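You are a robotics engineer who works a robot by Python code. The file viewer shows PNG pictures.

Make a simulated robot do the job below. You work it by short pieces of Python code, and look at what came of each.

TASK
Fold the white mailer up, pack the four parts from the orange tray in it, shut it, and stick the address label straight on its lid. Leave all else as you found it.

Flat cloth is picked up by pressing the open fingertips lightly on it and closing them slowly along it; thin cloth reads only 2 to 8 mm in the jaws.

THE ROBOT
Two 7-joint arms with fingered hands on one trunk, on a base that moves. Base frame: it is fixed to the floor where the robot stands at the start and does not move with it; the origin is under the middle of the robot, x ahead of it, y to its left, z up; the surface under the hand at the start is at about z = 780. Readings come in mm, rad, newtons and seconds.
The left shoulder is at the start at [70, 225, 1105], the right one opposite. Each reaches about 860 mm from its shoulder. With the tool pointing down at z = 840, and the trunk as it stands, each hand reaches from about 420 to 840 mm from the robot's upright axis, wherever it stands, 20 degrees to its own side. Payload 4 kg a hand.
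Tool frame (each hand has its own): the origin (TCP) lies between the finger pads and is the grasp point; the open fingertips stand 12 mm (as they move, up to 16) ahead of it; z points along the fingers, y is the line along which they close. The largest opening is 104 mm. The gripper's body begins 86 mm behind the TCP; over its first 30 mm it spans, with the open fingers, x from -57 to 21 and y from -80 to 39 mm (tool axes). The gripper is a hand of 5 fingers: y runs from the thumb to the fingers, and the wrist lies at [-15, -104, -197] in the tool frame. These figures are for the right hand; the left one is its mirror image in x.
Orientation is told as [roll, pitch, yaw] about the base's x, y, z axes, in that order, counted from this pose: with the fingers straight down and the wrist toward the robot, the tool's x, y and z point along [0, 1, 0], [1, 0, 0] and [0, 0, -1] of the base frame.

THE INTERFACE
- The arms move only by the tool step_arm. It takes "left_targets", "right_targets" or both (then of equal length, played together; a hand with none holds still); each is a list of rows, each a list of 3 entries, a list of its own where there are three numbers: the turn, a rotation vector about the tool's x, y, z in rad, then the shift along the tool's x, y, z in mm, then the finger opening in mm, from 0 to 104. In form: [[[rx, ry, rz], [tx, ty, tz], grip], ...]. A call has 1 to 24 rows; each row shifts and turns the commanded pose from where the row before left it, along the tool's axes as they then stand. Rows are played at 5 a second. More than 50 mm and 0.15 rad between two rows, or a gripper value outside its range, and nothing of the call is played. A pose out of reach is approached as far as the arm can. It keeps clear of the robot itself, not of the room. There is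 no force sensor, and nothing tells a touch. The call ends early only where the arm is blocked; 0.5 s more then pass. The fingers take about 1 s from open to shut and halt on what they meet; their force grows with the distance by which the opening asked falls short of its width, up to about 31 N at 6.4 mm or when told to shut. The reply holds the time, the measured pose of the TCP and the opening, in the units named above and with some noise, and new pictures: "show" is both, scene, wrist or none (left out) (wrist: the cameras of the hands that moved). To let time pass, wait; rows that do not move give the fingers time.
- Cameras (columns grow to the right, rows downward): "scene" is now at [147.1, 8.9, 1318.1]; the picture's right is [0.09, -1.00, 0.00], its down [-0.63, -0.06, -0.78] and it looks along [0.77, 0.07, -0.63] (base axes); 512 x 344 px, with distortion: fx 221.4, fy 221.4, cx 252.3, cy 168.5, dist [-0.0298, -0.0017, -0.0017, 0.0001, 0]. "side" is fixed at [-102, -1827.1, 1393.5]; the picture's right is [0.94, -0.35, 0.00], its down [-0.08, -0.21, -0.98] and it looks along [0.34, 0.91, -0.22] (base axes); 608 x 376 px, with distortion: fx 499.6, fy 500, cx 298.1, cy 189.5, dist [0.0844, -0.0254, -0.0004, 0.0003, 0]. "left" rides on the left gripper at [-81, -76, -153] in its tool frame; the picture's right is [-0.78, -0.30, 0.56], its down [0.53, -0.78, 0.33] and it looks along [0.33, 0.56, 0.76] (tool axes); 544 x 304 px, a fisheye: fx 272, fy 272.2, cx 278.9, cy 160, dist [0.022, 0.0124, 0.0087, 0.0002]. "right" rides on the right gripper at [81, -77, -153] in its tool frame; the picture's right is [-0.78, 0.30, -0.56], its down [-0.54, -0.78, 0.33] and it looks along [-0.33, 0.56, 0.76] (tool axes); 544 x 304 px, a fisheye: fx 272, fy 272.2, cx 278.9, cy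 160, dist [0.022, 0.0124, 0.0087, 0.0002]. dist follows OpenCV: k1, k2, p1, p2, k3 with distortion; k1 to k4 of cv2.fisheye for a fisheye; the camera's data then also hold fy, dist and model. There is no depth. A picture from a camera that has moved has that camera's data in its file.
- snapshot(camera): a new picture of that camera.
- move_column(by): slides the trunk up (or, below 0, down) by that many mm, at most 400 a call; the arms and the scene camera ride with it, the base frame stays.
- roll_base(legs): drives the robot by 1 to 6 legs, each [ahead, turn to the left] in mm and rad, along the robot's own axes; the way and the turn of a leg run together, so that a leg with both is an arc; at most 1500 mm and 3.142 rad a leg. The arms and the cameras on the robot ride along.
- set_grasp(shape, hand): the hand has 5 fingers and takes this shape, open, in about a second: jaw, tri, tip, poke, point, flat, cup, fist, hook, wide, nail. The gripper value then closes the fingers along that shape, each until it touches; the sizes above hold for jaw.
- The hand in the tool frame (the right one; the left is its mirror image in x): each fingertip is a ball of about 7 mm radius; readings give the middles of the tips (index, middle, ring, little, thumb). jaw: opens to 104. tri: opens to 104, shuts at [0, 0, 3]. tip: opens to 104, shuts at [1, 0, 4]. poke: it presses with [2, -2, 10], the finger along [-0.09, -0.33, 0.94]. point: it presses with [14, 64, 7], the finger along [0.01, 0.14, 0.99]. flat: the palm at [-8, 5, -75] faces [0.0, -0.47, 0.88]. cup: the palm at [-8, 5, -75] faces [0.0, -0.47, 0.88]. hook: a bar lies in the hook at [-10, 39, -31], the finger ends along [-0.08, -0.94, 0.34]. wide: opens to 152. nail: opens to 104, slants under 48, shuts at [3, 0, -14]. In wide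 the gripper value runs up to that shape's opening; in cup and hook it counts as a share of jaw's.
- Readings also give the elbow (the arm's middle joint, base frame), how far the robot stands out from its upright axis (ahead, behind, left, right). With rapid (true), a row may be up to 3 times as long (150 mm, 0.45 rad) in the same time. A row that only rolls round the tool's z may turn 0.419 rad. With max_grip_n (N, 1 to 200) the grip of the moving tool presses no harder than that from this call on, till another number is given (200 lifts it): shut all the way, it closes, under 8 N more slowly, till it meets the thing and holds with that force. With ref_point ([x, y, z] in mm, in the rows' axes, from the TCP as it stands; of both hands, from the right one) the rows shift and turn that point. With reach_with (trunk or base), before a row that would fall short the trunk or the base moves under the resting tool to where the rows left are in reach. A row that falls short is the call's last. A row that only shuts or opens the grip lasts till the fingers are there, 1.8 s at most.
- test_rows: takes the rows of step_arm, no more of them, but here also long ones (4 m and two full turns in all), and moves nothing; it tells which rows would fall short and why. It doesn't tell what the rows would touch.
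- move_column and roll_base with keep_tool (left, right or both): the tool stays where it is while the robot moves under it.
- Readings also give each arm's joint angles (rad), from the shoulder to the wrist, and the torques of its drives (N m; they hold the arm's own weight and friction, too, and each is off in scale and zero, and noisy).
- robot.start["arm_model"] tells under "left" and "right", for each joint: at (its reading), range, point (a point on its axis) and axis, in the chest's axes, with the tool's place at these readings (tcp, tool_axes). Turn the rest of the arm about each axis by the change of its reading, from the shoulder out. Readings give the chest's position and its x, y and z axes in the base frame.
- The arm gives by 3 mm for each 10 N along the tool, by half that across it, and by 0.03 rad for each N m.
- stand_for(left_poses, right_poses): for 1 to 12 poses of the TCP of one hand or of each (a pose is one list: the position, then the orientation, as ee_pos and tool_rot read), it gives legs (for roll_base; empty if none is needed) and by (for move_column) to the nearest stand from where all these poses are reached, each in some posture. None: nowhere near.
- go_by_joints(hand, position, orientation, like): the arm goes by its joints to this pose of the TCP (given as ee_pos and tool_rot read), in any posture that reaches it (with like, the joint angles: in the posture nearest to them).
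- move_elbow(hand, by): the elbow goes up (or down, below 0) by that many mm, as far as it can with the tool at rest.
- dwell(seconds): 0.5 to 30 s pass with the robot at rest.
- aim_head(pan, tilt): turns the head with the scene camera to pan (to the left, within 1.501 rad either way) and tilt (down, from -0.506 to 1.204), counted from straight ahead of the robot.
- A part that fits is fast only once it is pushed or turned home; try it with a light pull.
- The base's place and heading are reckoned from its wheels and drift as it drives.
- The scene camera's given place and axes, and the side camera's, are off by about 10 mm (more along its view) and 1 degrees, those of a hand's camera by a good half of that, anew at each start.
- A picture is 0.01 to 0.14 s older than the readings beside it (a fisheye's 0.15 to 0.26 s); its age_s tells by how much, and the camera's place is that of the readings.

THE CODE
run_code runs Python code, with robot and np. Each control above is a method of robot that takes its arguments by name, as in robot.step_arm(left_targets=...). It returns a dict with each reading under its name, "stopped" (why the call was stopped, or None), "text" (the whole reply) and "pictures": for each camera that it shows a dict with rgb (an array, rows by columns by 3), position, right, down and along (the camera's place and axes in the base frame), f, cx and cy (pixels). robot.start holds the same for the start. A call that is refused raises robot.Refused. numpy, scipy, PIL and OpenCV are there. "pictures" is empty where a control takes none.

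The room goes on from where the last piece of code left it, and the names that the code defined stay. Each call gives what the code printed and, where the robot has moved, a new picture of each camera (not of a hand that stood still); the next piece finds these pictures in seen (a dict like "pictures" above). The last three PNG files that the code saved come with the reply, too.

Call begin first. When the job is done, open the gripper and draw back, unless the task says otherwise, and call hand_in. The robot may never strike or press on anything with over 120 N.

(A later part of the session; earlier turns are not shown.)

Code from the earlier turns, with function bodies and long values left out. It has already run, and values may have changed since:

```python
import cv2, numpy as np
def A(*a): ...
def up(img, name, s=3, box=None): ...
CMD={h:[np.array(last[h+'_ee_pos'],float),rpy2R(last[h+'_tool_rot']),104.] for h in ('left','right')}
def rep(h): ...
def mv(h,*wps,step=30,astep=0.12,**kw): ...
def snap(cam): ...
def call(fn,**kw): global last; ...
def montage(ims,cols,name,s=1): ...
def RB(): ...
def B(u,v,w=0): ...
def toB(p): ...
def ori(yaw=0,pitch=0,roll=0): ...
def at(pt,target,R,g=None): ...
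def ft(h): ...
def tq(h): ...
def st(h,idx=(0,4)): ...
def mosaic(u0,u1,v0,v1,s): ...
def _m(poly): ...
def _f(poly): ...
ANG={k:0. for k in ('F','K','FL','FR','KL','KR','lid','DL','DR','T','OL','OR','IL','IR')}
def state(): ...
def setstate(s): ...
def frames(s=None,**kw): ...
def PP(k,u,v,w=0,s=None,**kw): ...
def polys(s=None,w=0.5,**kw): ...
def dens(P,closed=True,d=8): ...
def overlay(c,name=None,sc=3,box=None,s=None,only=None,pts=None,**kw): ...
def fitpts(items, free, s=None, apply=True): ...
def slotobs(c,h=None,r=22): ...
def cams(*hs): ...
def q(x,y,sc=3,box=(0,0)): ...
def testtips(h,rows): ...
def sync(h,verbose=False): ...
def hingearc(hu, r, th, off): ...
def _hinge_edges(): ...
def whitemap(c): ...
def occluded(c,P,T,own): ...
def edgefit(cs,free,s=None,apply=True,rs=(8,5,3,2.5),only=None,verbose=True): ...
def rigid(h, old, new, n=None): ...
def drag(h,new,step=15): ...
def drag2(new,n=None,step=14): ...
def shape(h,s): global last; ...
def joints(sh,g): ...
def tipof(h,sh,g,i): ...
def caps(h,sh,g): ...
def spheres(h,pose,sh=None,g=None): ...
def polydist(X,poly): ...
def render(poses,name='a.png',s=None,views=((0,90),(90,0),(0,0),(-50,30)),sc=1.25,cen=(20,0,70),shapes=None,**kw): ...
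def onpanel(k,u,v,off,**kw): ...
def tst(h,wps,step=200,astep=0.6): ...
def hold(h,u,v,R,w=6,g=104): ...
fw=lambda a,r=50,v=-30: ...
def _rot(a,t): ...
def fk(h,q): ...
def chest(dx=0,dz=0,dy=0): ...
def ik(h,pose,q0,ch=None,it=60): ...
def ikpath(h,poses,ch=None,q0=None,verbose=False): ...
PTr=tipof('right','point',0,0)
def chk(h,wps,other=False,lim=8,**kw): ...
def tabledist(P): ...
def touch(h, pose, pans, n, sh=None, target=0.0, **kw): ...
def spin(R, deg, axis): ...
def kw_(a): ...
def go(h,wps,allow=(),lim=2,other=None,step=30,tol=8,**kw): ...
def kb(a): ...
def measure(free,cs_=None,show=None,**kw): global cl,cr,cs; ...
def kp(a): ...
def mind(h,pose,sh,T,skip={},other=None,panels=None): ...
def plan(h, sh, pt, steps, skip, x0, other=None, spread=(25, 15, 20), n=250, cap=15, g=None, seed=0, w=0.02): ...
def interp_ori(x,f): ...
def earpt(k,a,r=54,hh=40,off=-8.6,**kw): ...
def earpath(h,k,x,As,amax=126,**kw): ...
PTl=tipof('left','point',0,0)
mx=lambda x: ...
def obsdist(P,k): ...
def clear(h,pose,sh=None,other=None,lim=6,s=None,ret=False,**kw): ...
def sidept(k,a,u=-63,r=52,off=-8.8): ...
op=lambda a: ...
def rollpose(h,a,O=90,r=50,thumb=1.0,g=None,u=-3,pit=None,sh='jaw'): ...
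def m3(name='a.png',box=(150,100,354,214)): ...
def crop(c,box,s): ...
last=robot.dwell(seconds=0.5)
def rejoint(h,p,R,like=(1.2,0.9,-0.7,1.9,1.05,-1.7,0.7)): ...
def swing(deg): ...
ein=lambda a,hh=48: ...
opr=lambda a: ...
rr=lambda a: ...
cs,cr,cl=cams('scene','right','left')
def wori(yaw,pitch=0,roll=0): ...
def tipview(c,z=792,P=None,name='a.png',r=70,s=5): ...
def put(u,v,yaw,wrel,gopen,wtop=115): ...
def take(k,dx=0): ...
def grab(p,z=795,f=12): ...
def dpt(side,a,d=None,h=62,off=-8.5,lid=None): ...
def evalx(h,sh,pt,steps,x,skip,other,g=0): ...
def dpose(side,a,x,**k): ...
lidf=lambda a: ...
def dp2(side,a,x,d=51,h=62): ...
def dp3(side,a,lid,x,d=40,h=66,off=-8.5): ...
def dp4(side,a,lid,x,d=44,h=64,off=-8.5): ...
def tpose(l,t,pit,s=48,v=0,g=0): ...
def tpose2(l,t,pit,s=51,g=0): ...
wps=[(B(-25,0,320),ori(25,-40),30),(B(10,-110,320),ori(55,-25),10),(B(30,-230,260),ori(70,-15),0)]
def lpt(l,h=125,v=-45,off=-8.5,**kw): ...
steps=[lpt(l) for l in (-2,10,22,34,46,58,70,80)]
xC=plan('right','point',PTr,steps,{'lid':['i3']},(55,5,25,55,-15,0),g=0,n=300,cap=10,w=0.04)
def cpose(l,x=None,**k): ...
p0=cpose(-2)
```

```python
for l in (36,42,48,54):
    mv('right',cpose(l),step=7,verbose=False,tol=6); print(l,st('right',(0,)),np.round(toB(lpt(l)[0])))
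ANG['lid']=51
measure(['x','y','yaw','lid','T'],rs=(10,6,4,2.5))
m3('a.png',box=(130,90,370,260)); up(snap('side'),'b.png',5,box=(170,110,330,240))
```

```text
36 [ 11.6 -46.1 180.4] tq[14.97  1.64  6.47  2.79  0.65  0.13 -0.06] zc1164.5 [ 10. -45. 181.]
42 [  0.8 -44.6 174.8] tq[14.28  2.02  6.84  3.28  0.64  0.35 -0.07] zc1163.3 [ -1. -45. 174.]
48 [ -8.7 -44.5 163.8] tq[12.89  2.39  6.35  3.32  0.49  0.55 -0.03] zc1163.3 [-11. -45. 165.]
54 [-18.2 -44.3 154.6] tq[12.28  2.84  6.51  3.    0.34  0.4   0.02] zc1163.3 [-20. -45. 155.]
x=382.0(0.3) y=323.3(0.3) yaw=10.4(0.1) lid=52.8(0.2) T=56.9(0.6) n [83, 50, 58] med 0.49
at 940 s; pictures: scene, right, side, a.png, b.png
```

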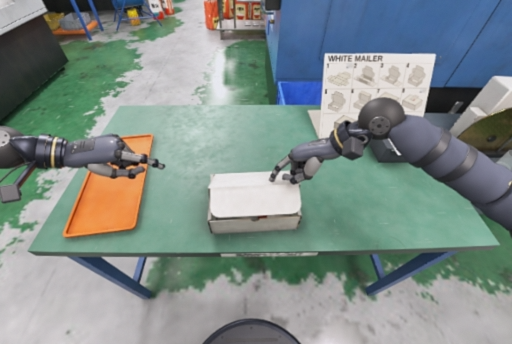

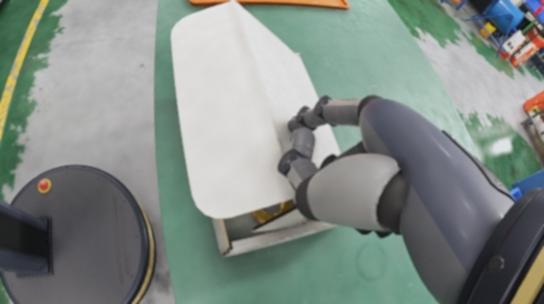

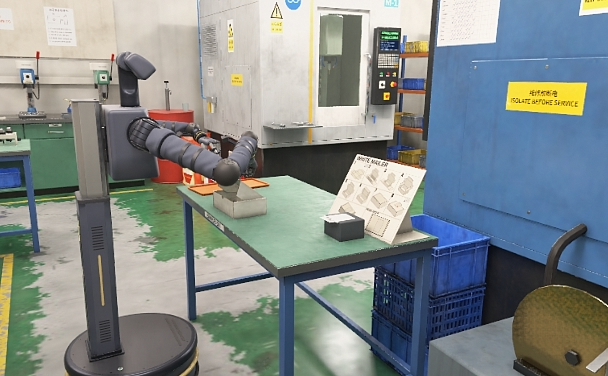

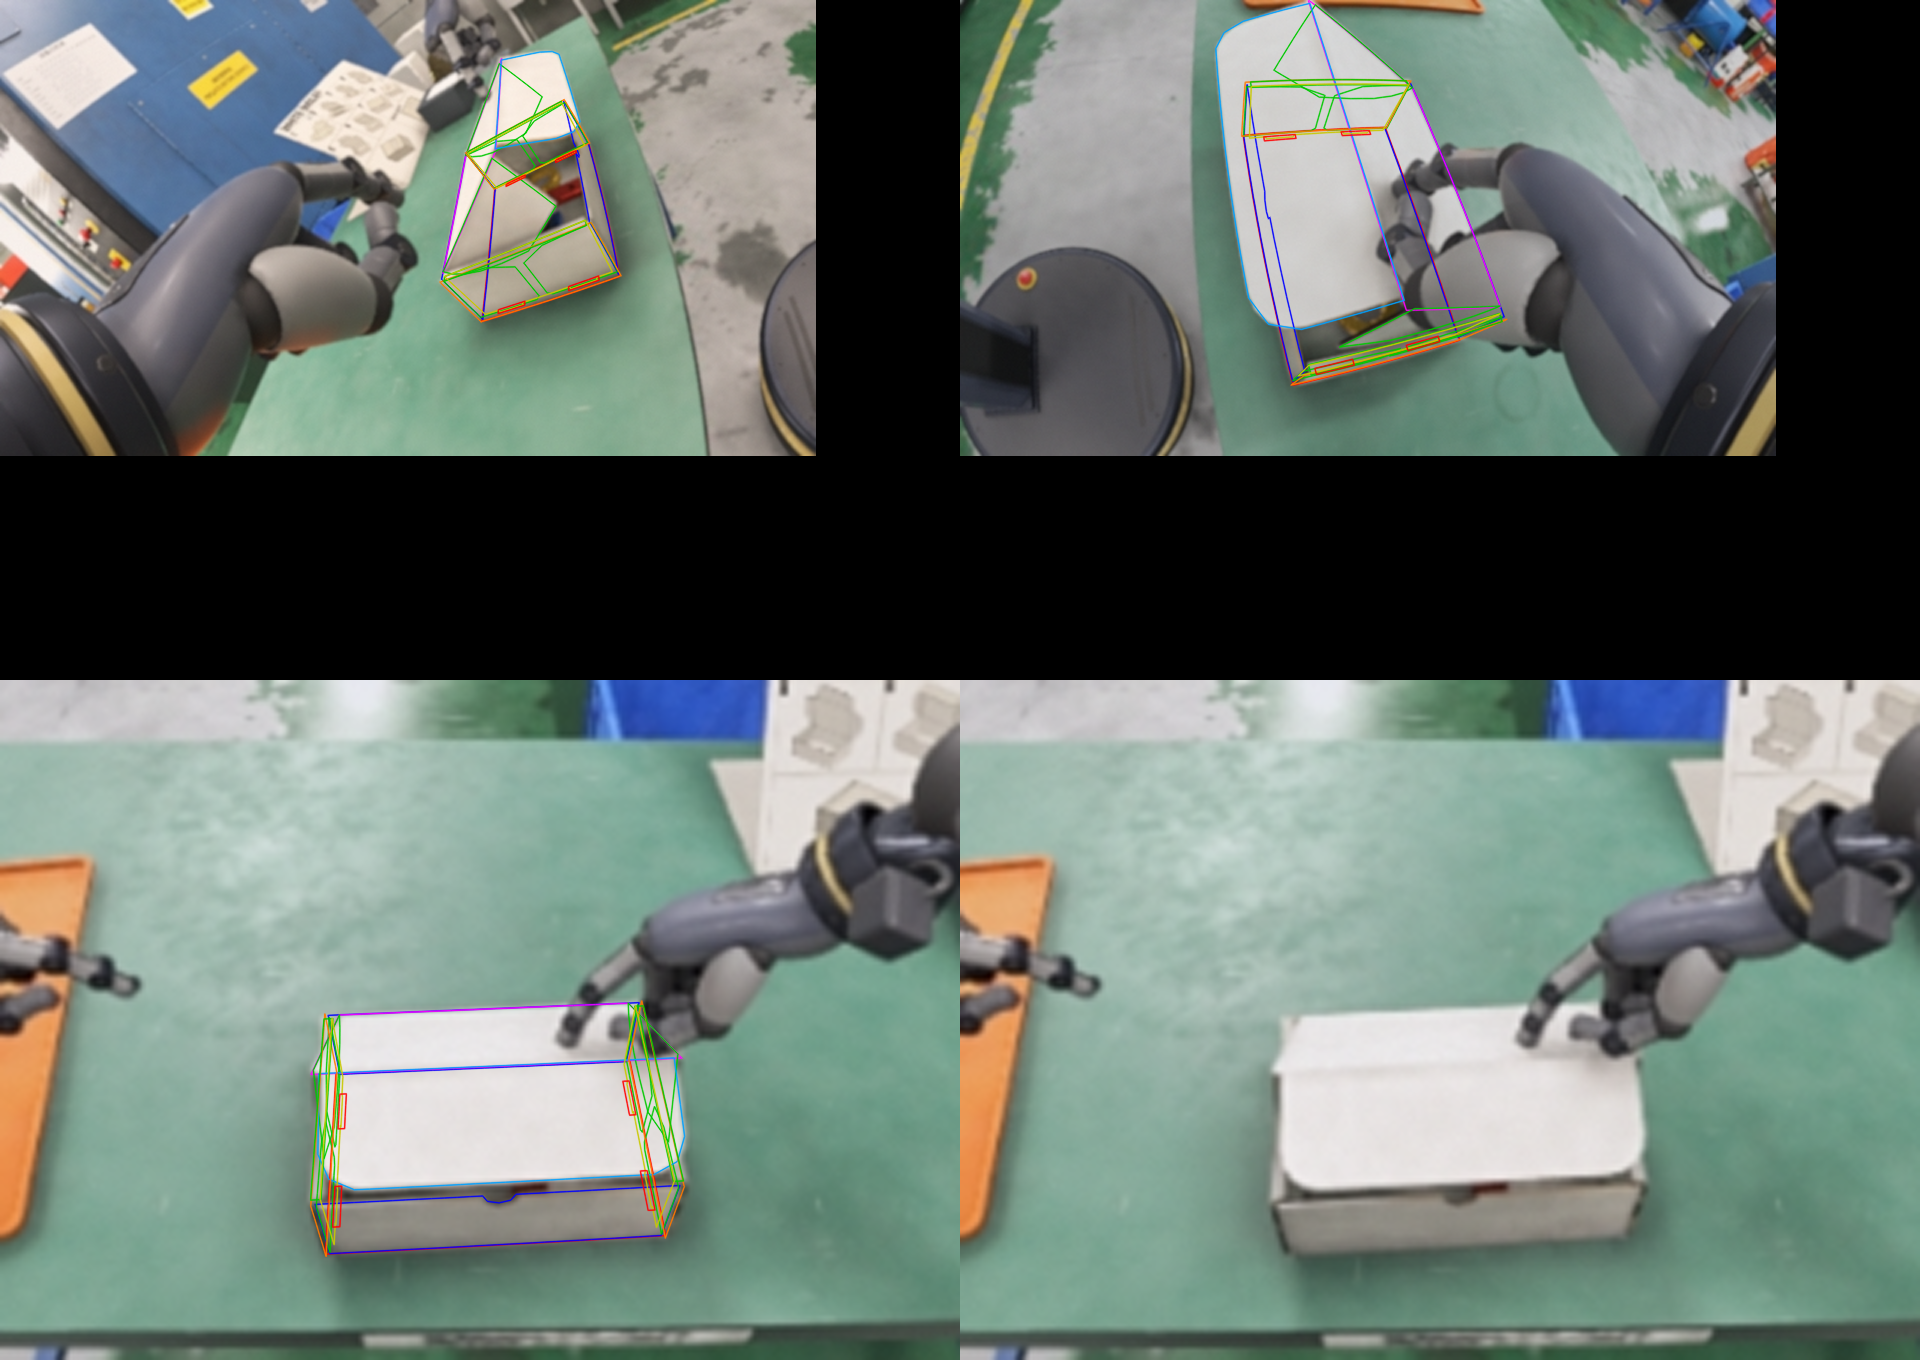

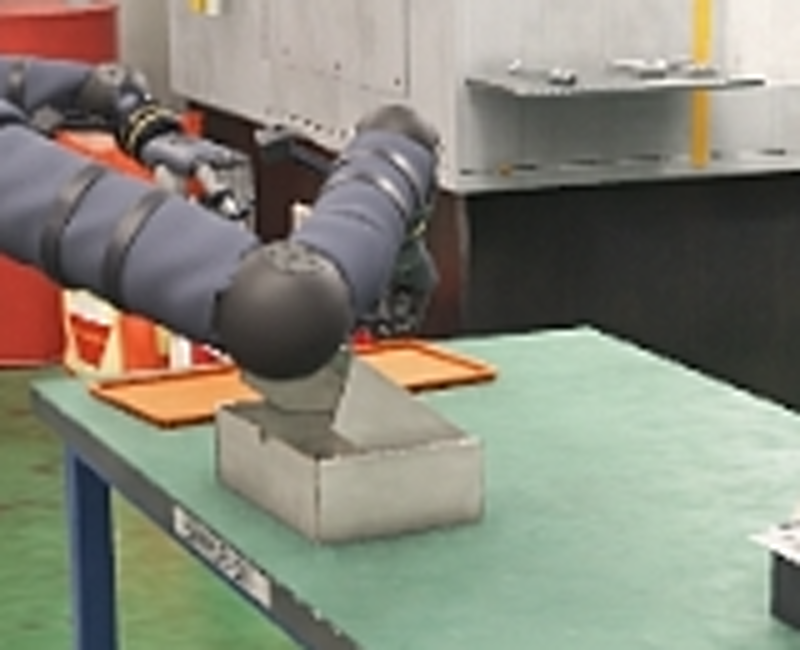

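```python
def kpt(l,t,s=40,v=-5,off=-8.5): return PP('T',299.5+s,v,off,lid=l,T=t),dict(lid=l,T=t)
steps=[kpt(53,50),kpt(53,62),kpt(53,75),kpt(53,88),kpt(53,100),kpt(53,110),kpt(60,110),kpt(68,110)]
print([np.round(toB(s[0])) for s in steps])
for x in [(-50,-15,0,-45,-35,0),(-60,-10,-10,-50,-30,-10),(-40,-15,0,-35,-35,0),(-65,-10,-20,-60,-25,-25)]:
    ps=evalx('left','point',PTl,steps,x,{'T':['i3']},CMD['right'])
    p0=ps[0]; pre=[(p0[0]+RB()@A(-20,60,50),p0[1]),(p0[0]+RB()@A(-5,0,20),)]
    print('   ',tst('left',pre+ps),chk('left',pre,other=None))
    print('   ',[clear('left',p_,other=cpose(s[1]['lid']+1),ret=True,**s[1]).get('hand') for p_,s in zip(ps,steps)])
```

```text
[array([-83.,  -5., 164.]), array([-82.,  -5., 155.]), array([-79.,  -5., 147.]), array([-74.,  -5., 139.]), array([-68.,  -5., 133.]), array([-62.,  -5., 129.]), array([-68.,  -5., 112.]), array([-72.,  -5.,  91.])]
[-50. -15.   0. -45. -35.   0.] [(11, 'T/i2'), (11, 'T/i2'), (11, 'T/i2'), (10, 'T/i2'), (7, 'T/l1'), (4, 'T/l1'), (3, 'T/l1'), (2, 'T/l1')]
   ik 18/0.00 18/0.00 13/0.00 4/0.00 0/0.02 0/0.05 0/0.09 0/0.15
    left hand would fall short: row 1, 2, 3, 4, 5 (row 1: joint 4 at its end (1 is at the shoulder); short by 48.0 mm and 0.122 rad; another posture of the arm reaches the last pose; with reach_with the robot looks for a place from which the rows are in reach) clear
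    [None, None, None, None, None, None, None, None]
[-60. -10. -10. -50. -30. -10.] [(11, 'T/i2'), (8, 'T/r1'), (0, 'T/l1'), (-8, 'T/l1'), (-11, 'T/l1'), (-11, 'T/l1'), (-11, 'T/l1'), (-10, 'T/r1')]
   ik 0/0.15 0/0.13 0/0.13 0/0.14 0/0.16 0/0.17 0/0.19 0/0.23
    every row is in reach clear
    [None, None, None, None, None, None, None, None]
[-40. -15.   0. -35. -35.   0.] [(11, 'T/i2'), (11, 'T/i2'), (11, 'T/i2'), (11, 'T/i2'), (10, 'T/i2'), (9, 'T/i2'), (8, 'T/i2'), (8, 'T/i2')]
   ik 39/0.00 39/0.00 34/0.00 23/0.00 11/0.00 0/0.00 0/0.05 0/0.12
    left hand would fall short: row 2, 3, 4, 5, 6, 7, 8, 9, 10, 11 (row 2: joint 4 at its end (1 is at the shoulder); short by 75.0 mm and 0.244 rad; another posture of the arm reaches the last pose; with reach_with the robot looks for a place from which the rows are in reach) clear
    [None, None, None, None, None, None, None, None]
[-65. -10. -20. -60. -25. -25.] [(4, 'T/r1'), (-7, 'T/l1'), (-11, 'T/r1'), (-11, 'lid/l1'), (-11, 'T/m1'), (-11, 'lid/r1'), (-11, 'lid/r1'), (-11, 'lid/r1')]
   ik 0/0.31 0/0.32 0/0.34 0/0.37 0/0.40 0/0.43 0/0.45 0/0.49
    every row is in reach clear
    [None, None, None, None, None, None, None, None]
at 940 s; pictures: scene, side
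```

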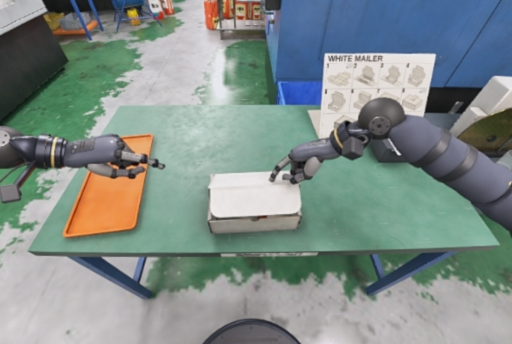

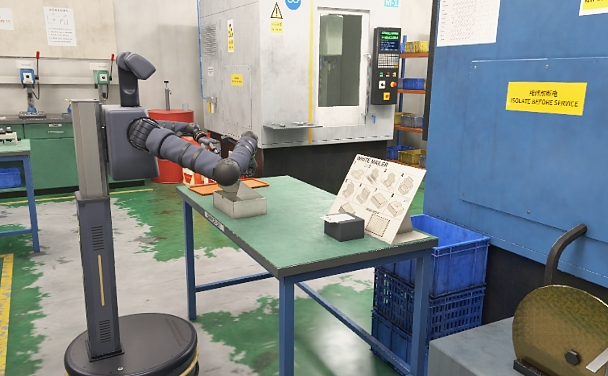

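```python
for x in [(-15,-15,0,-15,-35,0),(-25,-10,0,-25,-35,0),(-40,-15,0,-35,-35,0)]:
    ps=evalx('left','point',PTl,steps,x,{'T':['i3']},CMD['right'])
    for dx,dz in ((0,70),(-80,0),(-80,-50),(-100,0)):
        print('    ',dx,dz,ikpath('left',ps,ch=chest(dx,dz)),'| R',ikpath('right',[cpose(54),cpose(70),cpose(90)],ch=chest(dx,dz)))
    p0=ps[0]; pre=[(p0[0]+RB()@A(10,120,60),ori(-50,-10)),(p0[0]+RB()@A(0,0,30),p0[1])]
    print('   ',tst('left',pre+ps),chk('left',pre,other=None))
```

```text
[-15. -15.   0. -15. -35.   0.] [(11, 'T/i2'), (12, 'T/i2'), (12, 'T/i2'), (12, 'T/i2'), (11, 'T/i2'), (11, 'T/i2'), (10, 'T/i2'), (9, 'T/i2')]
   ik 28/0.00 26/0.00 19/0.00 10/0.00 0/0.00 0/0.04 0/0.09 0/0.16
     0 70 0/0.02 0/0.05 0/0.08 0/0.12 0/0.16 0/0.21 0/0.27 0/0.36 | R 0/0.55 0/0.39 0/0.38
     -80 0 0/0.11 0/0.11 0/0.12 0/0.14 0/0.17 0/0.20 0/0.24 0/0.30 | R 0/0.72 0/0.61 0/0.53
     -80 -50 0/0.08 0/0.07 0/0.07 0/0.08 0/0.10 0/0.12 0/0.14 0/0.18 | R 0/0.66 0/0.58 0/0.48
     -100 0 0/0.16 0/0.16 0/0.17 0/0.19 0/0.22 0/0.25 0/0.28 0/0.34 | R 0/0.71 0/0.69 0/0.61
    left hand would fall short: row 1, 2, 3, 4, 5, 6, 7, 8, 9, 10, 11 (row 1: joint 4 at its end (1 is at the shoulder); short by 33.0 mm and 0.105 rad; another posture of the arm reaches the last pose; with reach_with the robot looks for a place from which the rows are in reach) clear
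[-25. -10.   0. -25. -35.   0.] [(12, 'T/i2'), (12, 'T/i2'), (12, 'T/i2'), (11, 'T/i2'), (11, 'T/i2'), (10, 'T/i2'), (9, 'T/i2'), (9, 'T/i2')]
   ik 34/0.00 38/0.00 36/0.00 28/0.00 16/0.00 4/0.00 0/0.04 0/0.12
     0 70 4/0.00 0/0.00 0/0.03 0/0.07 0/0.11 0/0.16 0/0.23 0/0.33 | R 0/0.55 0/0.39 0/0.38
     -80 0 0/0.12 0/0.11 0/0.11 0/0.12 0/0.15 0/0.18 0/0.21 0/0.28 | R 0/0.72 0/0.61 0/0.53
     -80 -50 0/0.10 0/0.07 0/0.06 0/0.06 0/0.08 0/0.10 0/0.11 0/0.16 | R 0/0.66 0/0.58 0/0.48
     -100 0 0/0.18 0/0.16 0/0.17 0/0.18 0/0.20 0/0.23 0/0.26 0/0.32 | R 0/0.71 0/0.69 0/0.61
    left hand would fall short: row 1, 2, 3, 4, 5, 6, 7, 8, 9, 10 (row 1: joint 4 at its end (1 is at the shoulder); short by 27.0 mm and 0.087 rad; another posture of the arm reaches the last pose; with reach_with the robot looks for a place from which the rows are in reach) clear
[-40. -15.   0. -35. -35.   0.] [(11, 'T/i2'), (11, 'T/i2'), (11, 'T/i2'), (11, 'T/i2'), (10, 'T/i2'), (9, 'T/i2'), (8, 'T/i2'), (8, 'T/i2')]
   ik 39/0.00 39/0.00 34/0.00 23/0.00 11/0.00 0/0.00 0/0.05 0/0.12
     0 70 1/0.00 0/0.02 0/0.05 0/0.09 0/0.13 0/0.18 0/0.24 0/0.33 | R 0/0.55 0/0.39 0/0.38
     -80 0 0/0.13 0/0.13 0/0.14 0/0.16 0/0.18 0/0.21 0/0.24 0/0.30 | R 0/0.72 0/0.61 0/0.53
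     -80 -50 0/0.10 0/0.09 0/0.08 0/0.09 0/0.11 0/0.13 0/0.14 0/0.18 | R 0/0.66 0/0.58 0/0.48
     -100 0 0/0.20 0/0.19 0/0.20 0/0.22 0/0.24 0/0.27 0/0.30 0/0.35 | R 0/0.71 0/0.69 0/0.61
    left hand would fall short: row 1, 2, 3, 4, 5, 6, 7, 8, 9, 10 (row 1: joint 4 at its end (1 is at the shoulder); short by 13.0 mm and 0.035 rad; another posture of the arm reaches the last pose; with reach_with the robot looks for a place from which the rows are in reach) clear
at 940 s; pictures: scene, side
```

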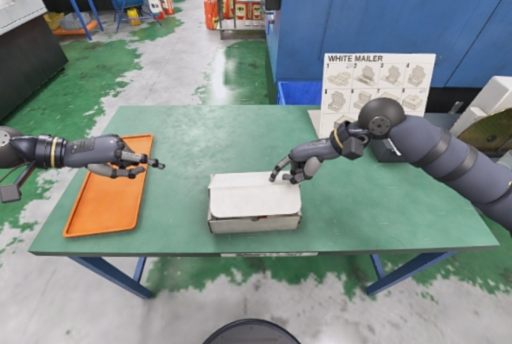

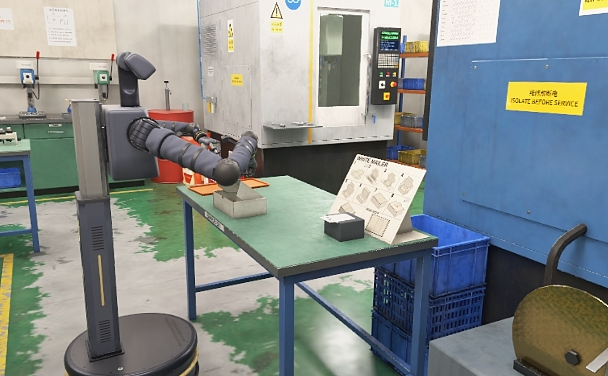

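```python
for l in (62,70,76,81):
    mv('right',cpose(l),step=8,verbose=False,tol=6); print(l,st('right',(0,)),np.round(toB(lpt(l)[0])))
ANG['lid']=80
measure(['x','y','yaw','lid','T'],rs=(10,6,4,2.5)); im1=overlay(cl,None,1.8); im2=overlay(cr,None,1.8)
mv('right',*[cpose(l) for l in (70,60,50,40,33)],step=10,verbose=False)
mv('right',(CMD['right'][0]+RB()@A(0,-40,50),),step=25)
ANG['lid']=48
measure(['x','y','yaw','lid','T'],rs=(16,10,6,4,2.5))
montage([im1,im2,overlay(cl,None,1.8),overlay(cr,None,1.8)],2,'a.png')
```

```text
62 [-28.1 -45.2 143.2] tq[11.74  3.06  5.87  3.11  0.27  0.37 -0.03] zc1163.3 [-30. -45. 141.]
70 [-34.9 -45.6 126.6] tq[10.18  4.61  5.85  3.21  0.12  0.46  0.01] zc1163.3 [-38. -45. 126.]
76 [-40.1 -46.7 112.7] tq[ 9.81  5.08  5.98  3.29 -0.09  0.68 -0.01] zc1163.3 [-43. -45. 113.]
81 [-44.5 -45.5 105. ] tq[9.63 4.52 5.57 4.1  0.03 0.59 0.06] zc1163.3 [-46. -45. 103.]
x=381.8(0.4) y=321.8(0.4) yaw=10.4(0.2) lid=79.2(0.2) T=57.3(0.7) n [58, 35, 57] med 0.38
r: p[ 396.4  180.7 1025.4] err[ 0.   0.5 -0.2] aerr[ 0.  -0.2 -0.1] g0.2
x=381.8(0.4) y=322.3(0.3) yaw=10.2(0.2) lid=54.8(0.2) T=58.4(0.6) n [80, 53, 60] med 0.4
at 949 s; pictures: scene, right, side, a.png
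```

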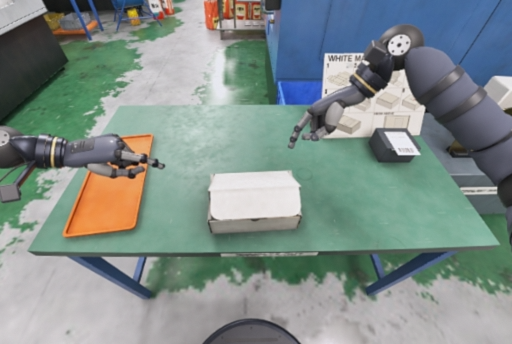

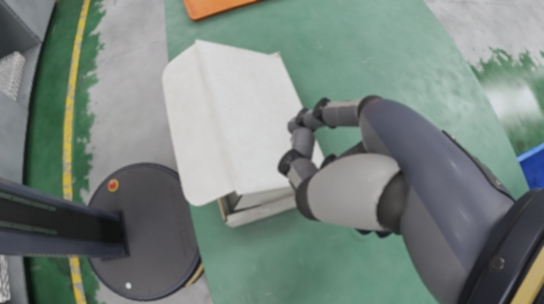

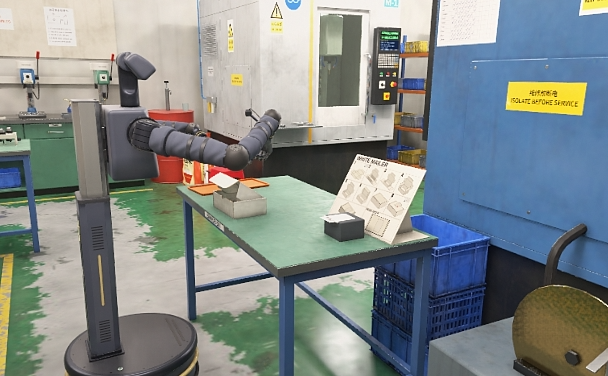

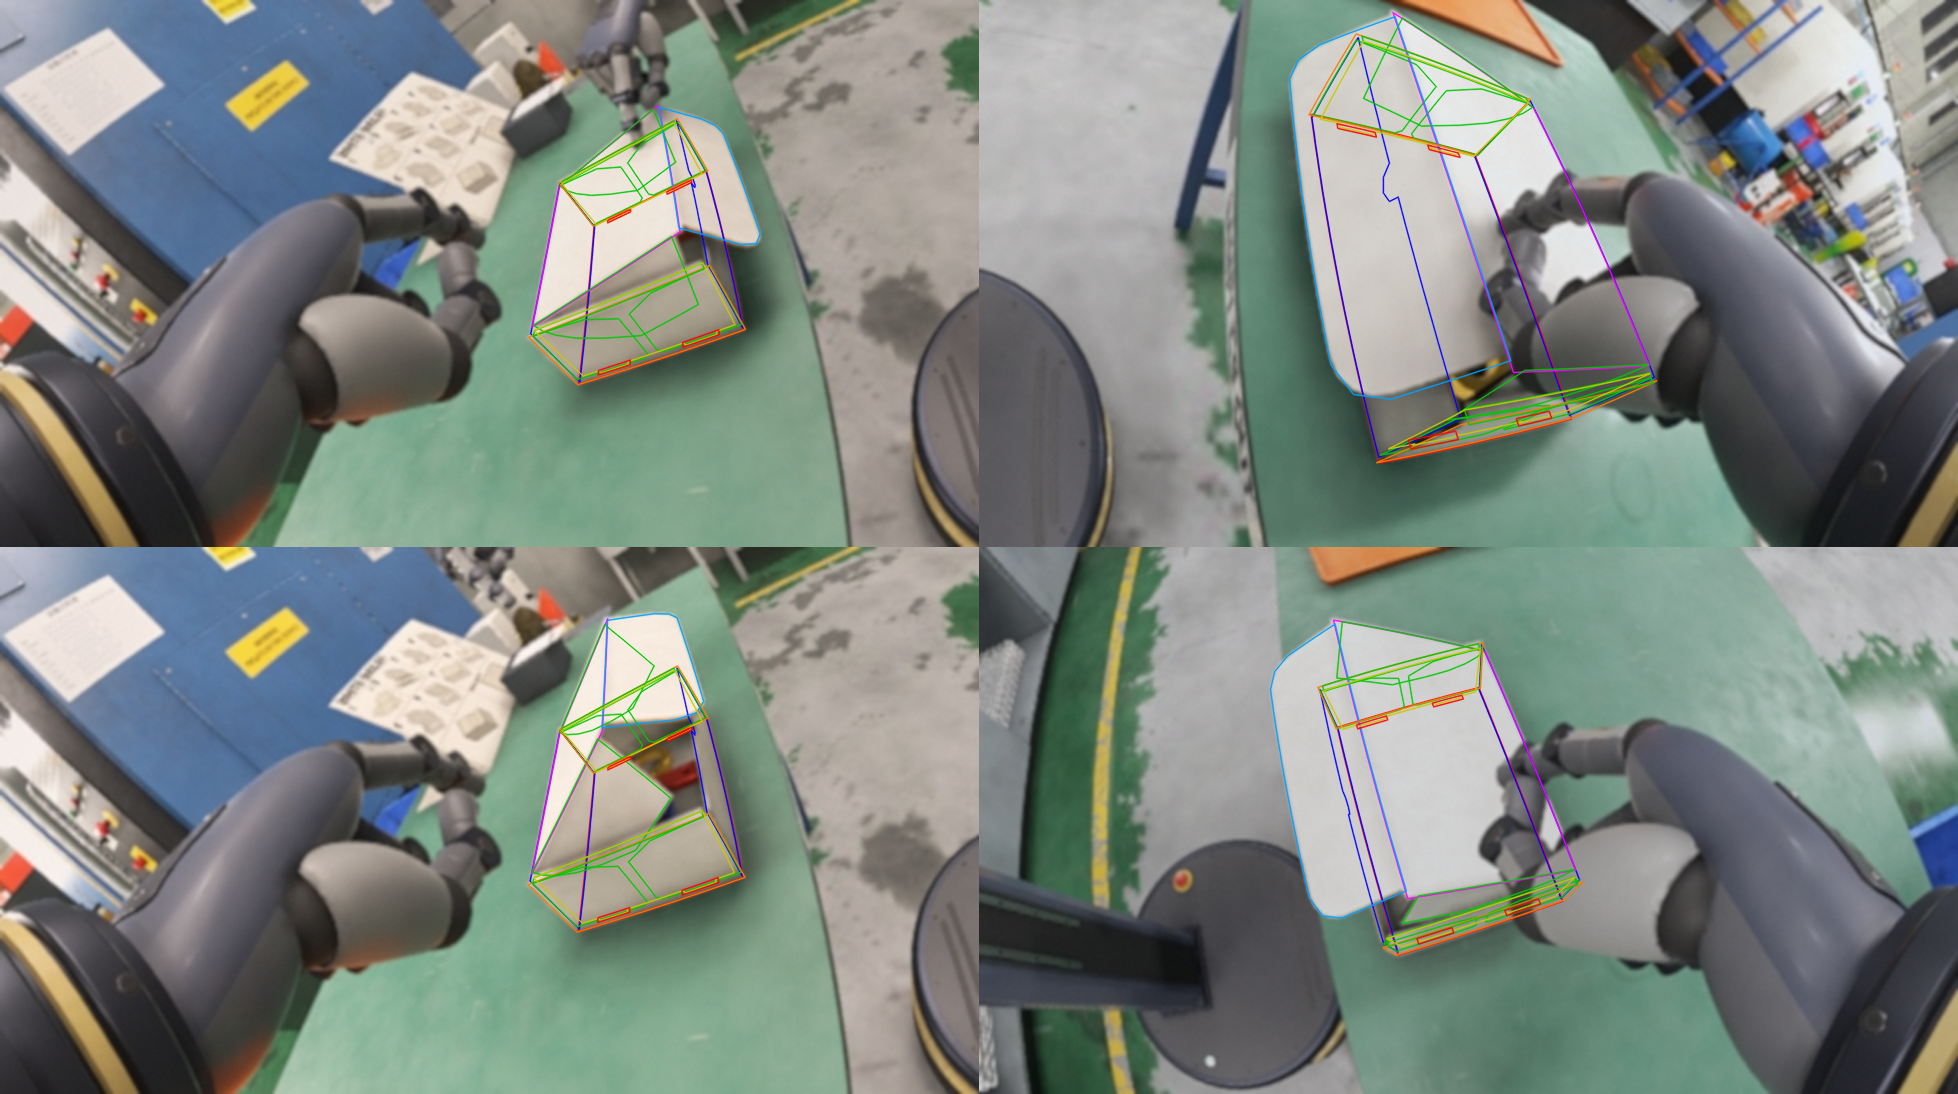

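```python
call('roll_base',legs=[[-110,0]]); sync('left'); sync('right'); print(last['robot x, y, heading'])
call('aim_head',pan=0.0,tilt=0.75)
pr=at(PTr,lpt(38,h=75,v=-25)[0],ori(62,-2,14),0)
go('right',[(pr[0]+A(0,0,50),pr[1]),pr],step=35)
go('left',[(B(-60,200,200),ori(-60,-20))],step=35)
measure(['x','y','yaw','lid','T'],rs=(8,5,3,2.5))
m3('a.png',box=(150,110,370,260))
xK=A(-35,-15,0,-32,-35,0)
steps=[kpt(55,50),kpt(55,62),kpt(55,75),kpt(55,88),kpt(55,100),kpt(55,110),kpt(61,110),kpt(68,110)]
ps=evalx('left','point',PTl,steps,xK,{'T':['i3']},CMD['right'])
p0=ps[0]; pre=[(p0[0]+RB()@A(0,70,50),ori(-45,-15)),(p0[0]+RB()@A(-3,0,20),p0[1])]
print('   ',tst('left',pre+ps),chk('left',pre,other=None)); print(last['left_joint angles'],last['right_joint angles'])
stR=[lpt(l,h=75,v=-25) for l in (55,62,70,80,90)]
evalx('right','point',PTr,stR,(62,-2,14,60,-8,0),{'lid':['i3']},ps[5]);
```

```text
[-209.8, 250.3, 0.128]
r: p[416.  239.4 913.7] err[-1.6 -1.5 -0.8] aerr[-0.   0.1  0.2] g0.2
l: p[287.1 509.4 980.6] err[-0.2  0.9 -0.4] aerr[ 0.1 -0.3  0.2] g96.1
x=381.9(0.3) y=324.6(0.3) yaw=10.2(0.1) lid=55.2(0.2) T=57.3(0.5) n [75, 56, 85] med 0.57
[-35. -15.   0. -32. -35.   0.] [(11, 'T/i2'), (12, 'T/i2'), (11, 'T/i2'), (11, 'T/i2'), (10, 'T/i2'), (9, 'T/i2'), (9, 'T/i2'), (8, 'T/i2')]
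   ik 0/0.20 0/0.20 0/0.21 0/0.23 0/0.26 0/0.29 0/0.32 0/0.37
    every row is in reach clear
[1.054, 1.164, -1.044, 1.922, 1.777, -0.738, -0.452] [1.175, 0.447, -0.995, 1.103, 1.644, -1.3, -0.576]
[62. -2. 14. 60. -8.  0.] [(4, 'lid/t2'), (6, 'lid/t2'), (8, 'lid/t2'), (11, 'lid/i2'), (11, 'lid/i2')]
   ik 0/0.70 0/0.78 0/0.85 0/0.92 0/0.93
at 955 s; pictures: scene, right, left, side, a.png
```

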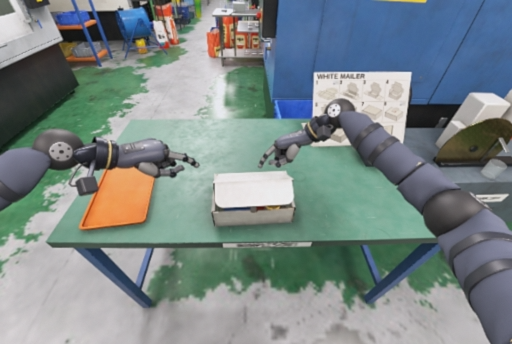

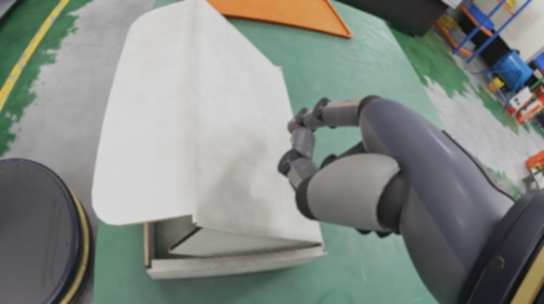

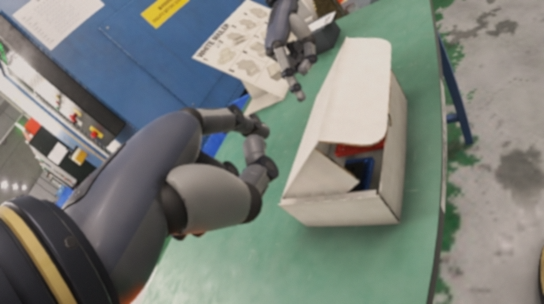

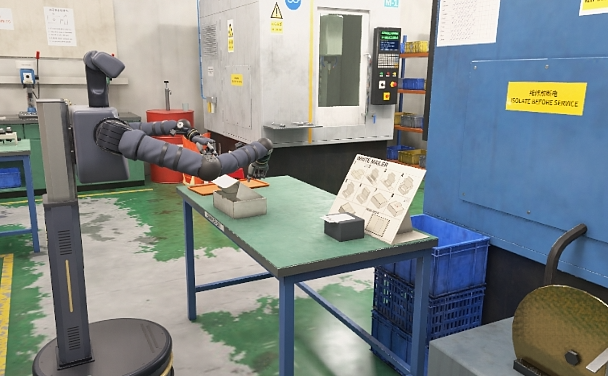

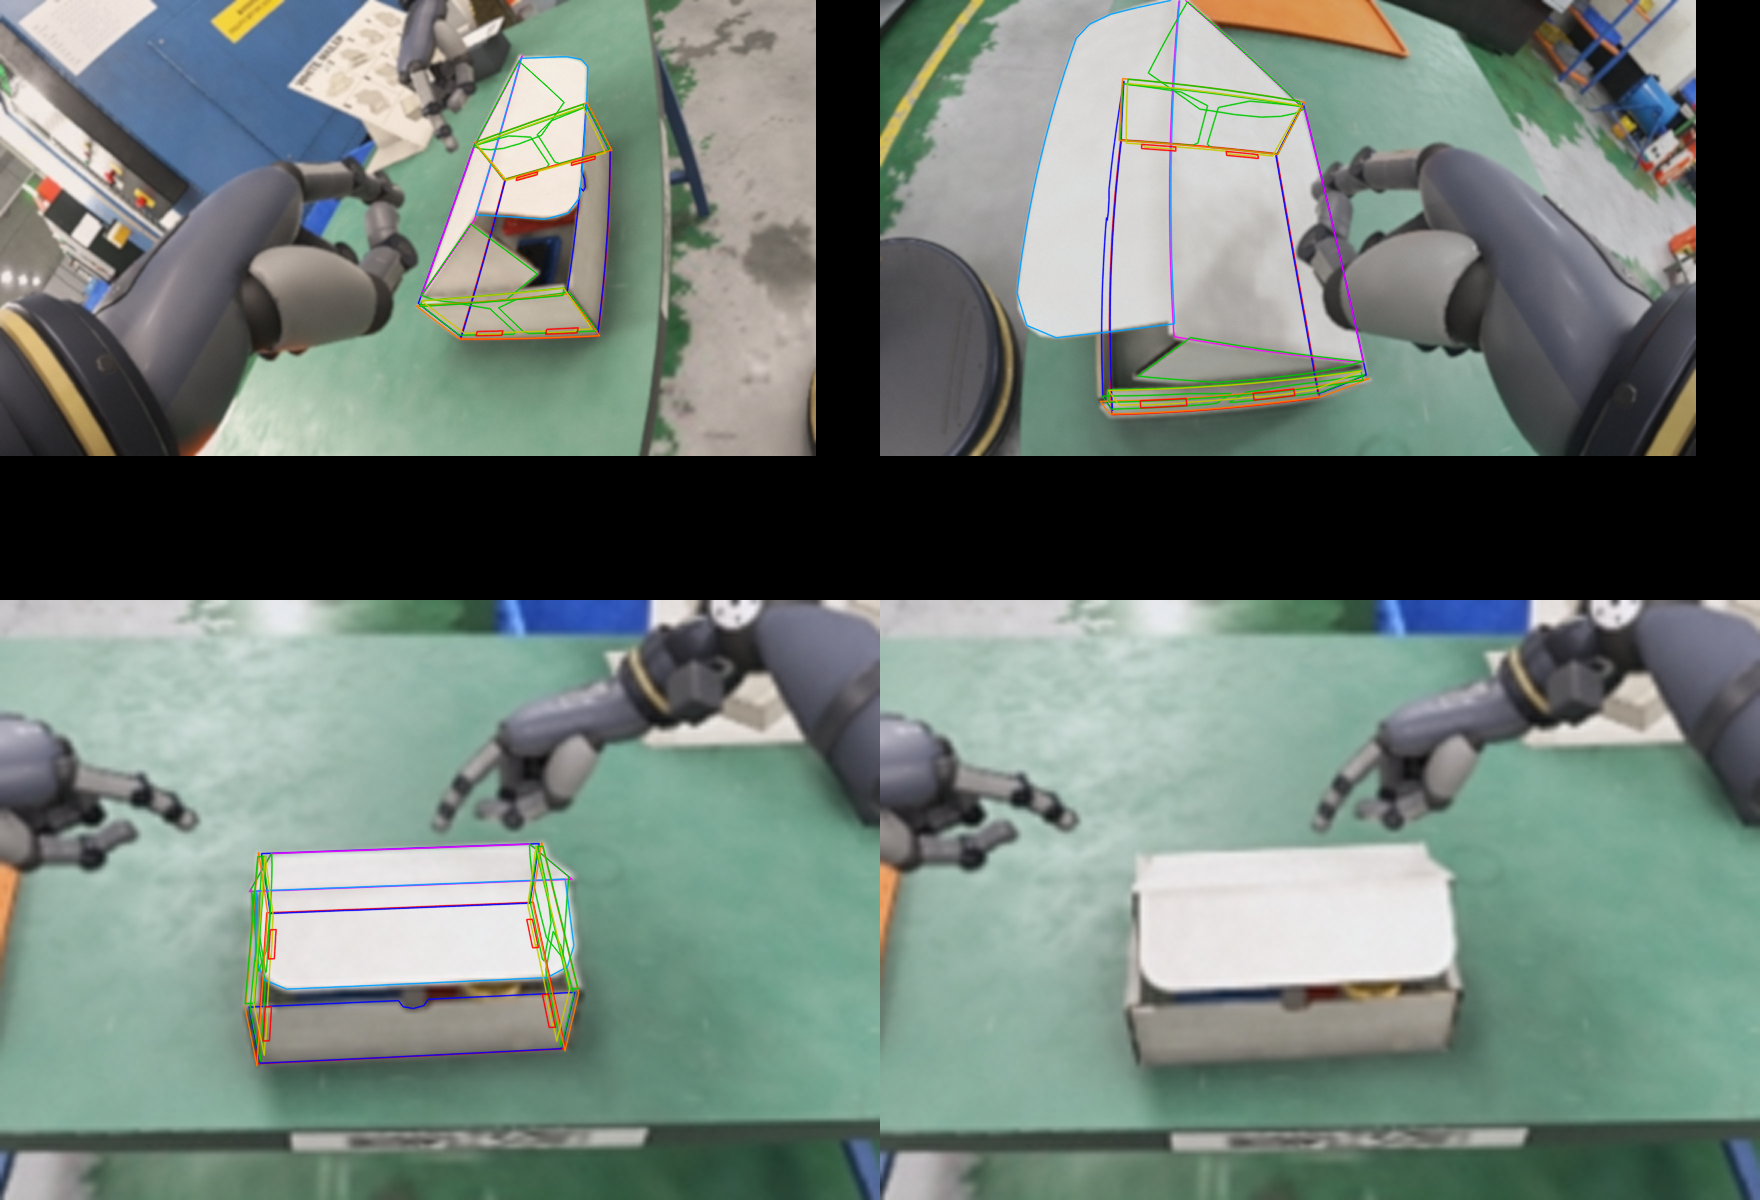

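```python
stS=[(B(86,-5,58),dict(lid=55)),(B(86,-5,58),dict(lid=68))]
xS=plan('right','point',PTr,stS,{'K':['i3']},(70,5,30,70,5,30),g=0,n=200,cap=8,w=0.04)
for x in [xS,(75,10,30,75,10,30),(80,0,25,80,0,25),(70,15,35,70,15,35)]:
    ps=evalx('right','point',PTr,stS,x,{'K':['i3']},None)
    p0=ps[0]; pre=[(p0[0]+RB()@A(12,0,80),p0[1]),(p0[0]+RB()@A(12,0,0),),p0]
    print('   ',tst('right',pre),chk('right',pre))
```

```text
[16. 29. 13. 30. 18. 18.] [(1.0, 'lid/t2'), (2.0, 'K/i2')]
ik 0/0.51 0/0.61
[15.893 28.531 13.127 29.922 18.43  17.751] [(1, 'lid/t2'), (2, 'K/i2')]
   ik 0/0.51 0/0.61
    every row is in reach K:i3/1.5/out lid:t2/1.9/out
[75. 10. 30. 75. 10. 30.] [(5, 'K/i2'), (5, 'K/i2')]
   ik 84/0.00 84/0.00
    right hand would fall short: row 1, 2, 3 (row 1: the arm is stretched; short by 41.0 mm and 0.227 rad; no clear posture reaches the last pose from here; it does with the base 200.0 mm ahead and 0.0 to the left; with reach_with the robot looks for a place from which the rows are in reach) K:i3/1.5/out lid:i2/6.8/out
[80.  0. 25. 80.  0. 25.] [(2, 'lid/t2'), (2, 'K/t2')]
   ik 82/0.00 82/0.00
    right hand would fall short: row 1, 2, 3 (row 1: the arm is stretched; short by 43.0 mm and 0.192 rad; no clear posture reaches the last pose from here; it does with the base 200.0 mm ahead and 0.0 to the left; with reach_with the robot looks for a place from which the rows are in reach) K:i3/1.5/out lid:t2/2.0/out
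[70. 15. 35. 70. 15. 35.] [(6, 'K/i2'), (6, 'K/i2')]
   ik 86/0.00 86/0.00
    right hand would fall short: row 1, 2, 3 (row 1: the arm is stretched; short by 40.0 mm and 0.262 rad; no clear posture reaches the last pose from here; it does with the base 200.0 mm ahead and 0.0 to the left; with reach_with the robot looks for a place from which the rows are in reach) K:i3/1.5/out lid:i2/7.8/out
at 955 s; pictures: scene, side
```

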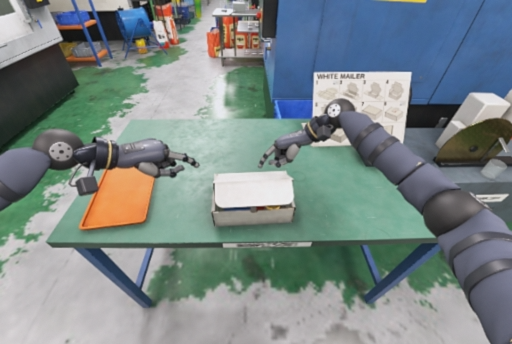

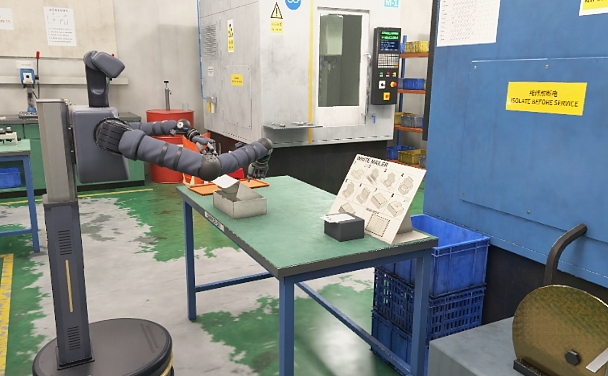

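```python
stS=[(B(86,-5,61),dict(lid=55)),(B(86,-5,61),dict(lid=68))]
for x in [(25,38,12)*2,(35,35,18)*2,(40,32,22)*2,(20,45,10)*2]:
    ps=evalx('right','point',PTr,stS,x,{'K':['i3'],'lid':['i3']},None)
    p0=ps[0]; pre=[(p0[0]+RB()@A(12,0,80),p0[1]),(p0[0]+RB()@A(12,0,0),),p0]
    print('   ',tst('right',pre),chk('right',pre))
```

```text
[25. 38. 12. 25. 38. 12.] [(5, 'K/i2'), (5, 'K/i2')]
   ik 20/0.30 20/0.30
    right hand would fall short: row 2, 3, 4 (row 2: joint 4 at its end (1 is at the shoulder); short by 13.0 mm and 0.157 rad; no clear posture reaches the last pose from here; it does with the base 100.0 mm ahead and 0.0 to the left; it does with the tool turned by [0.401, -0.157, -0.297] rad about the base axes; with reach_with t K:i3/1.5/out lid:i2/5.7/out
[35. 35. 18. 35. 35. 18.] [(5, 'K/i2'), (5, 'K/i2')]
   ik 21/0.00 21/0.00
    right hand would fall short: row 2, 3, 4 (row 2: the arm is stretched; short by 15.0 mm and 0.157 rad; no clear posture reaches the last pose from here; it does with the base 100.0 mm ahead and 0.0 to the left; it does with the tool turned by [0.279, -0.419, -0.14] rad about the base axes; with reach_with the robot looks for a p K:i3/1.5/out lid:i2/5.7/out
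[40. 32. 22. 40. 32. 22.] [(5, 'K/i2'), (5, 'K/i2')]
   ik 23/0.00 23/0.00
    right hand would fall short: row 2, 3, 4 (row 2: the arm is stretched; short by 16.0 mm and 0.157 rad; no clear posture reaches the last pose from here; it does with the base 100.0 mm ahead and 0.0 to the left; it does with the tool turned by [0.314, -0.384, -0.175] rad about the base axes; with reach_with the robot looks for a  K:i3/1.5/out lid:i2/5.7/out
[20. 45. 10. 20. 45. 10.] [(6, 'K/i2'), (6, 'K/i2')]
   ik 44/0.29 44/0.29
    right hand would fall short: row 2, 3, 4 (row 2: the arm is stretched; short by 24.0 mm and 0.297 rad; no clear posture reaches the last pose from here; it does with the base 100.0 mm ahead and 0.0 to the left; it does with the tool turned by [0.367, -0.209, -0.314] rad about the base axes; with reach_with the robot looks for a  K:i3/1.5/out lid:i2/7.0/out
at 955 s; pictures: scene, side
```

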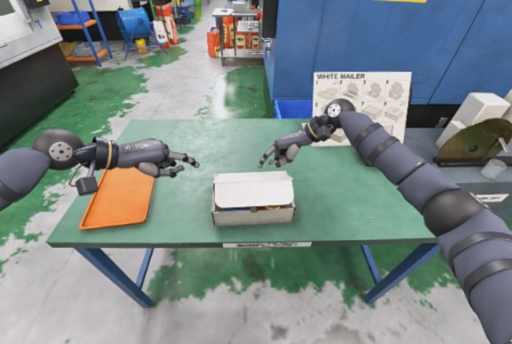

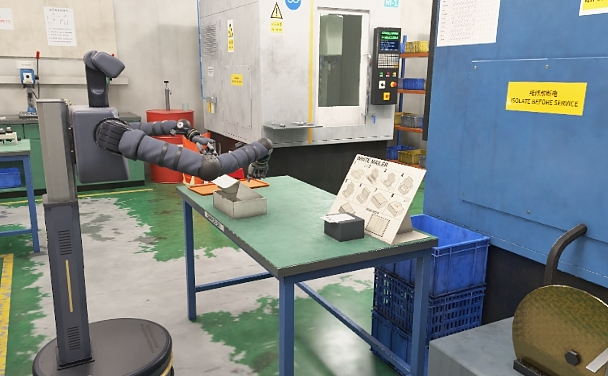

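```python
mv('right',(CMD['right'][0]+A(0,-60,50),),step=35)
call('roll_base',legs=[[0,0.16],[15,0]]); sync('left'); sync('right'); print(last['robot x, y, heading'])
call('aim_head',pan=-0.1,tilt=0.78)
mv('left',(B(-60,200,200),ori(-60,-20)),step=35)
measure(['x','y','yaw','lid','T'],rs=(8,5,3,2.5))
stS=[(B(86,-5,61),dict(lid=55)),(B(86,-5,61),dict(lid=68))]
ps=evalx('right','point',PTr,stS,(35,33,18)*2,{'K':['i3'],'lid':['i3']},None); pS=ps[0]
pre=[(pS[0]+RB()@A(8,0,80),pS[1]),(pS[0]+RB()@A(8,0,0),),pS]
print('   ',tst('right',pre),chk('right',pre))
steps=[kpt(55,50),kpt(55,62),kpt(55,75),kpt(55,88),kpt(55,100),kpt(55,110),kpt(61,110),kpt(68,110)]
ps=evalx('left','point',PTl,steps,xK,{'T':['i3']},pS)
m3('a.png',box=(150,110,370,260))
```

```text
r: p[415.  178.6 965.3] err[-2.6 -2.3  0.8] aerr[ 0.1 -0.   0.1] g0.2
[-199.9, 255.3, 0.291]
l: p[286.4 510.7 979.1] err[-1.1 -0.1 -1.9] aerr[ 0.  -0.   0.2] g96.1
x=381.0(0.4) y=325.3(0.3) yaw=10.5(0.1) lid=55.0(0.2) T=57.9(0.6) n [74, 43, 96] med 0.5
[35. 33. 18. 35. 33. 18.] [(5, 'K/i2'), (5, 'K/i2')]
   ik 0/0.49 0/0.50
    every row is in reach K:i3/1.5/out lid:i2/5.3/out
[-35. -15.   0. -32. -35.   0.] [(11, 'T/i2'), (12, 'T/i2'), (11, 'T/i2'), (11, 'T/i2'), (10, 'T/i2'), (9, 'T/i2'), (9, 'T/i2'), (8, 'T/i2')]
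   ik 0/0.28 0/0.28 0/0.28 0/0.31 0/0.33 0/0.36 0/0.38 0/0.43
at 961 s; pictures: scene, right, left, side, a.png
```

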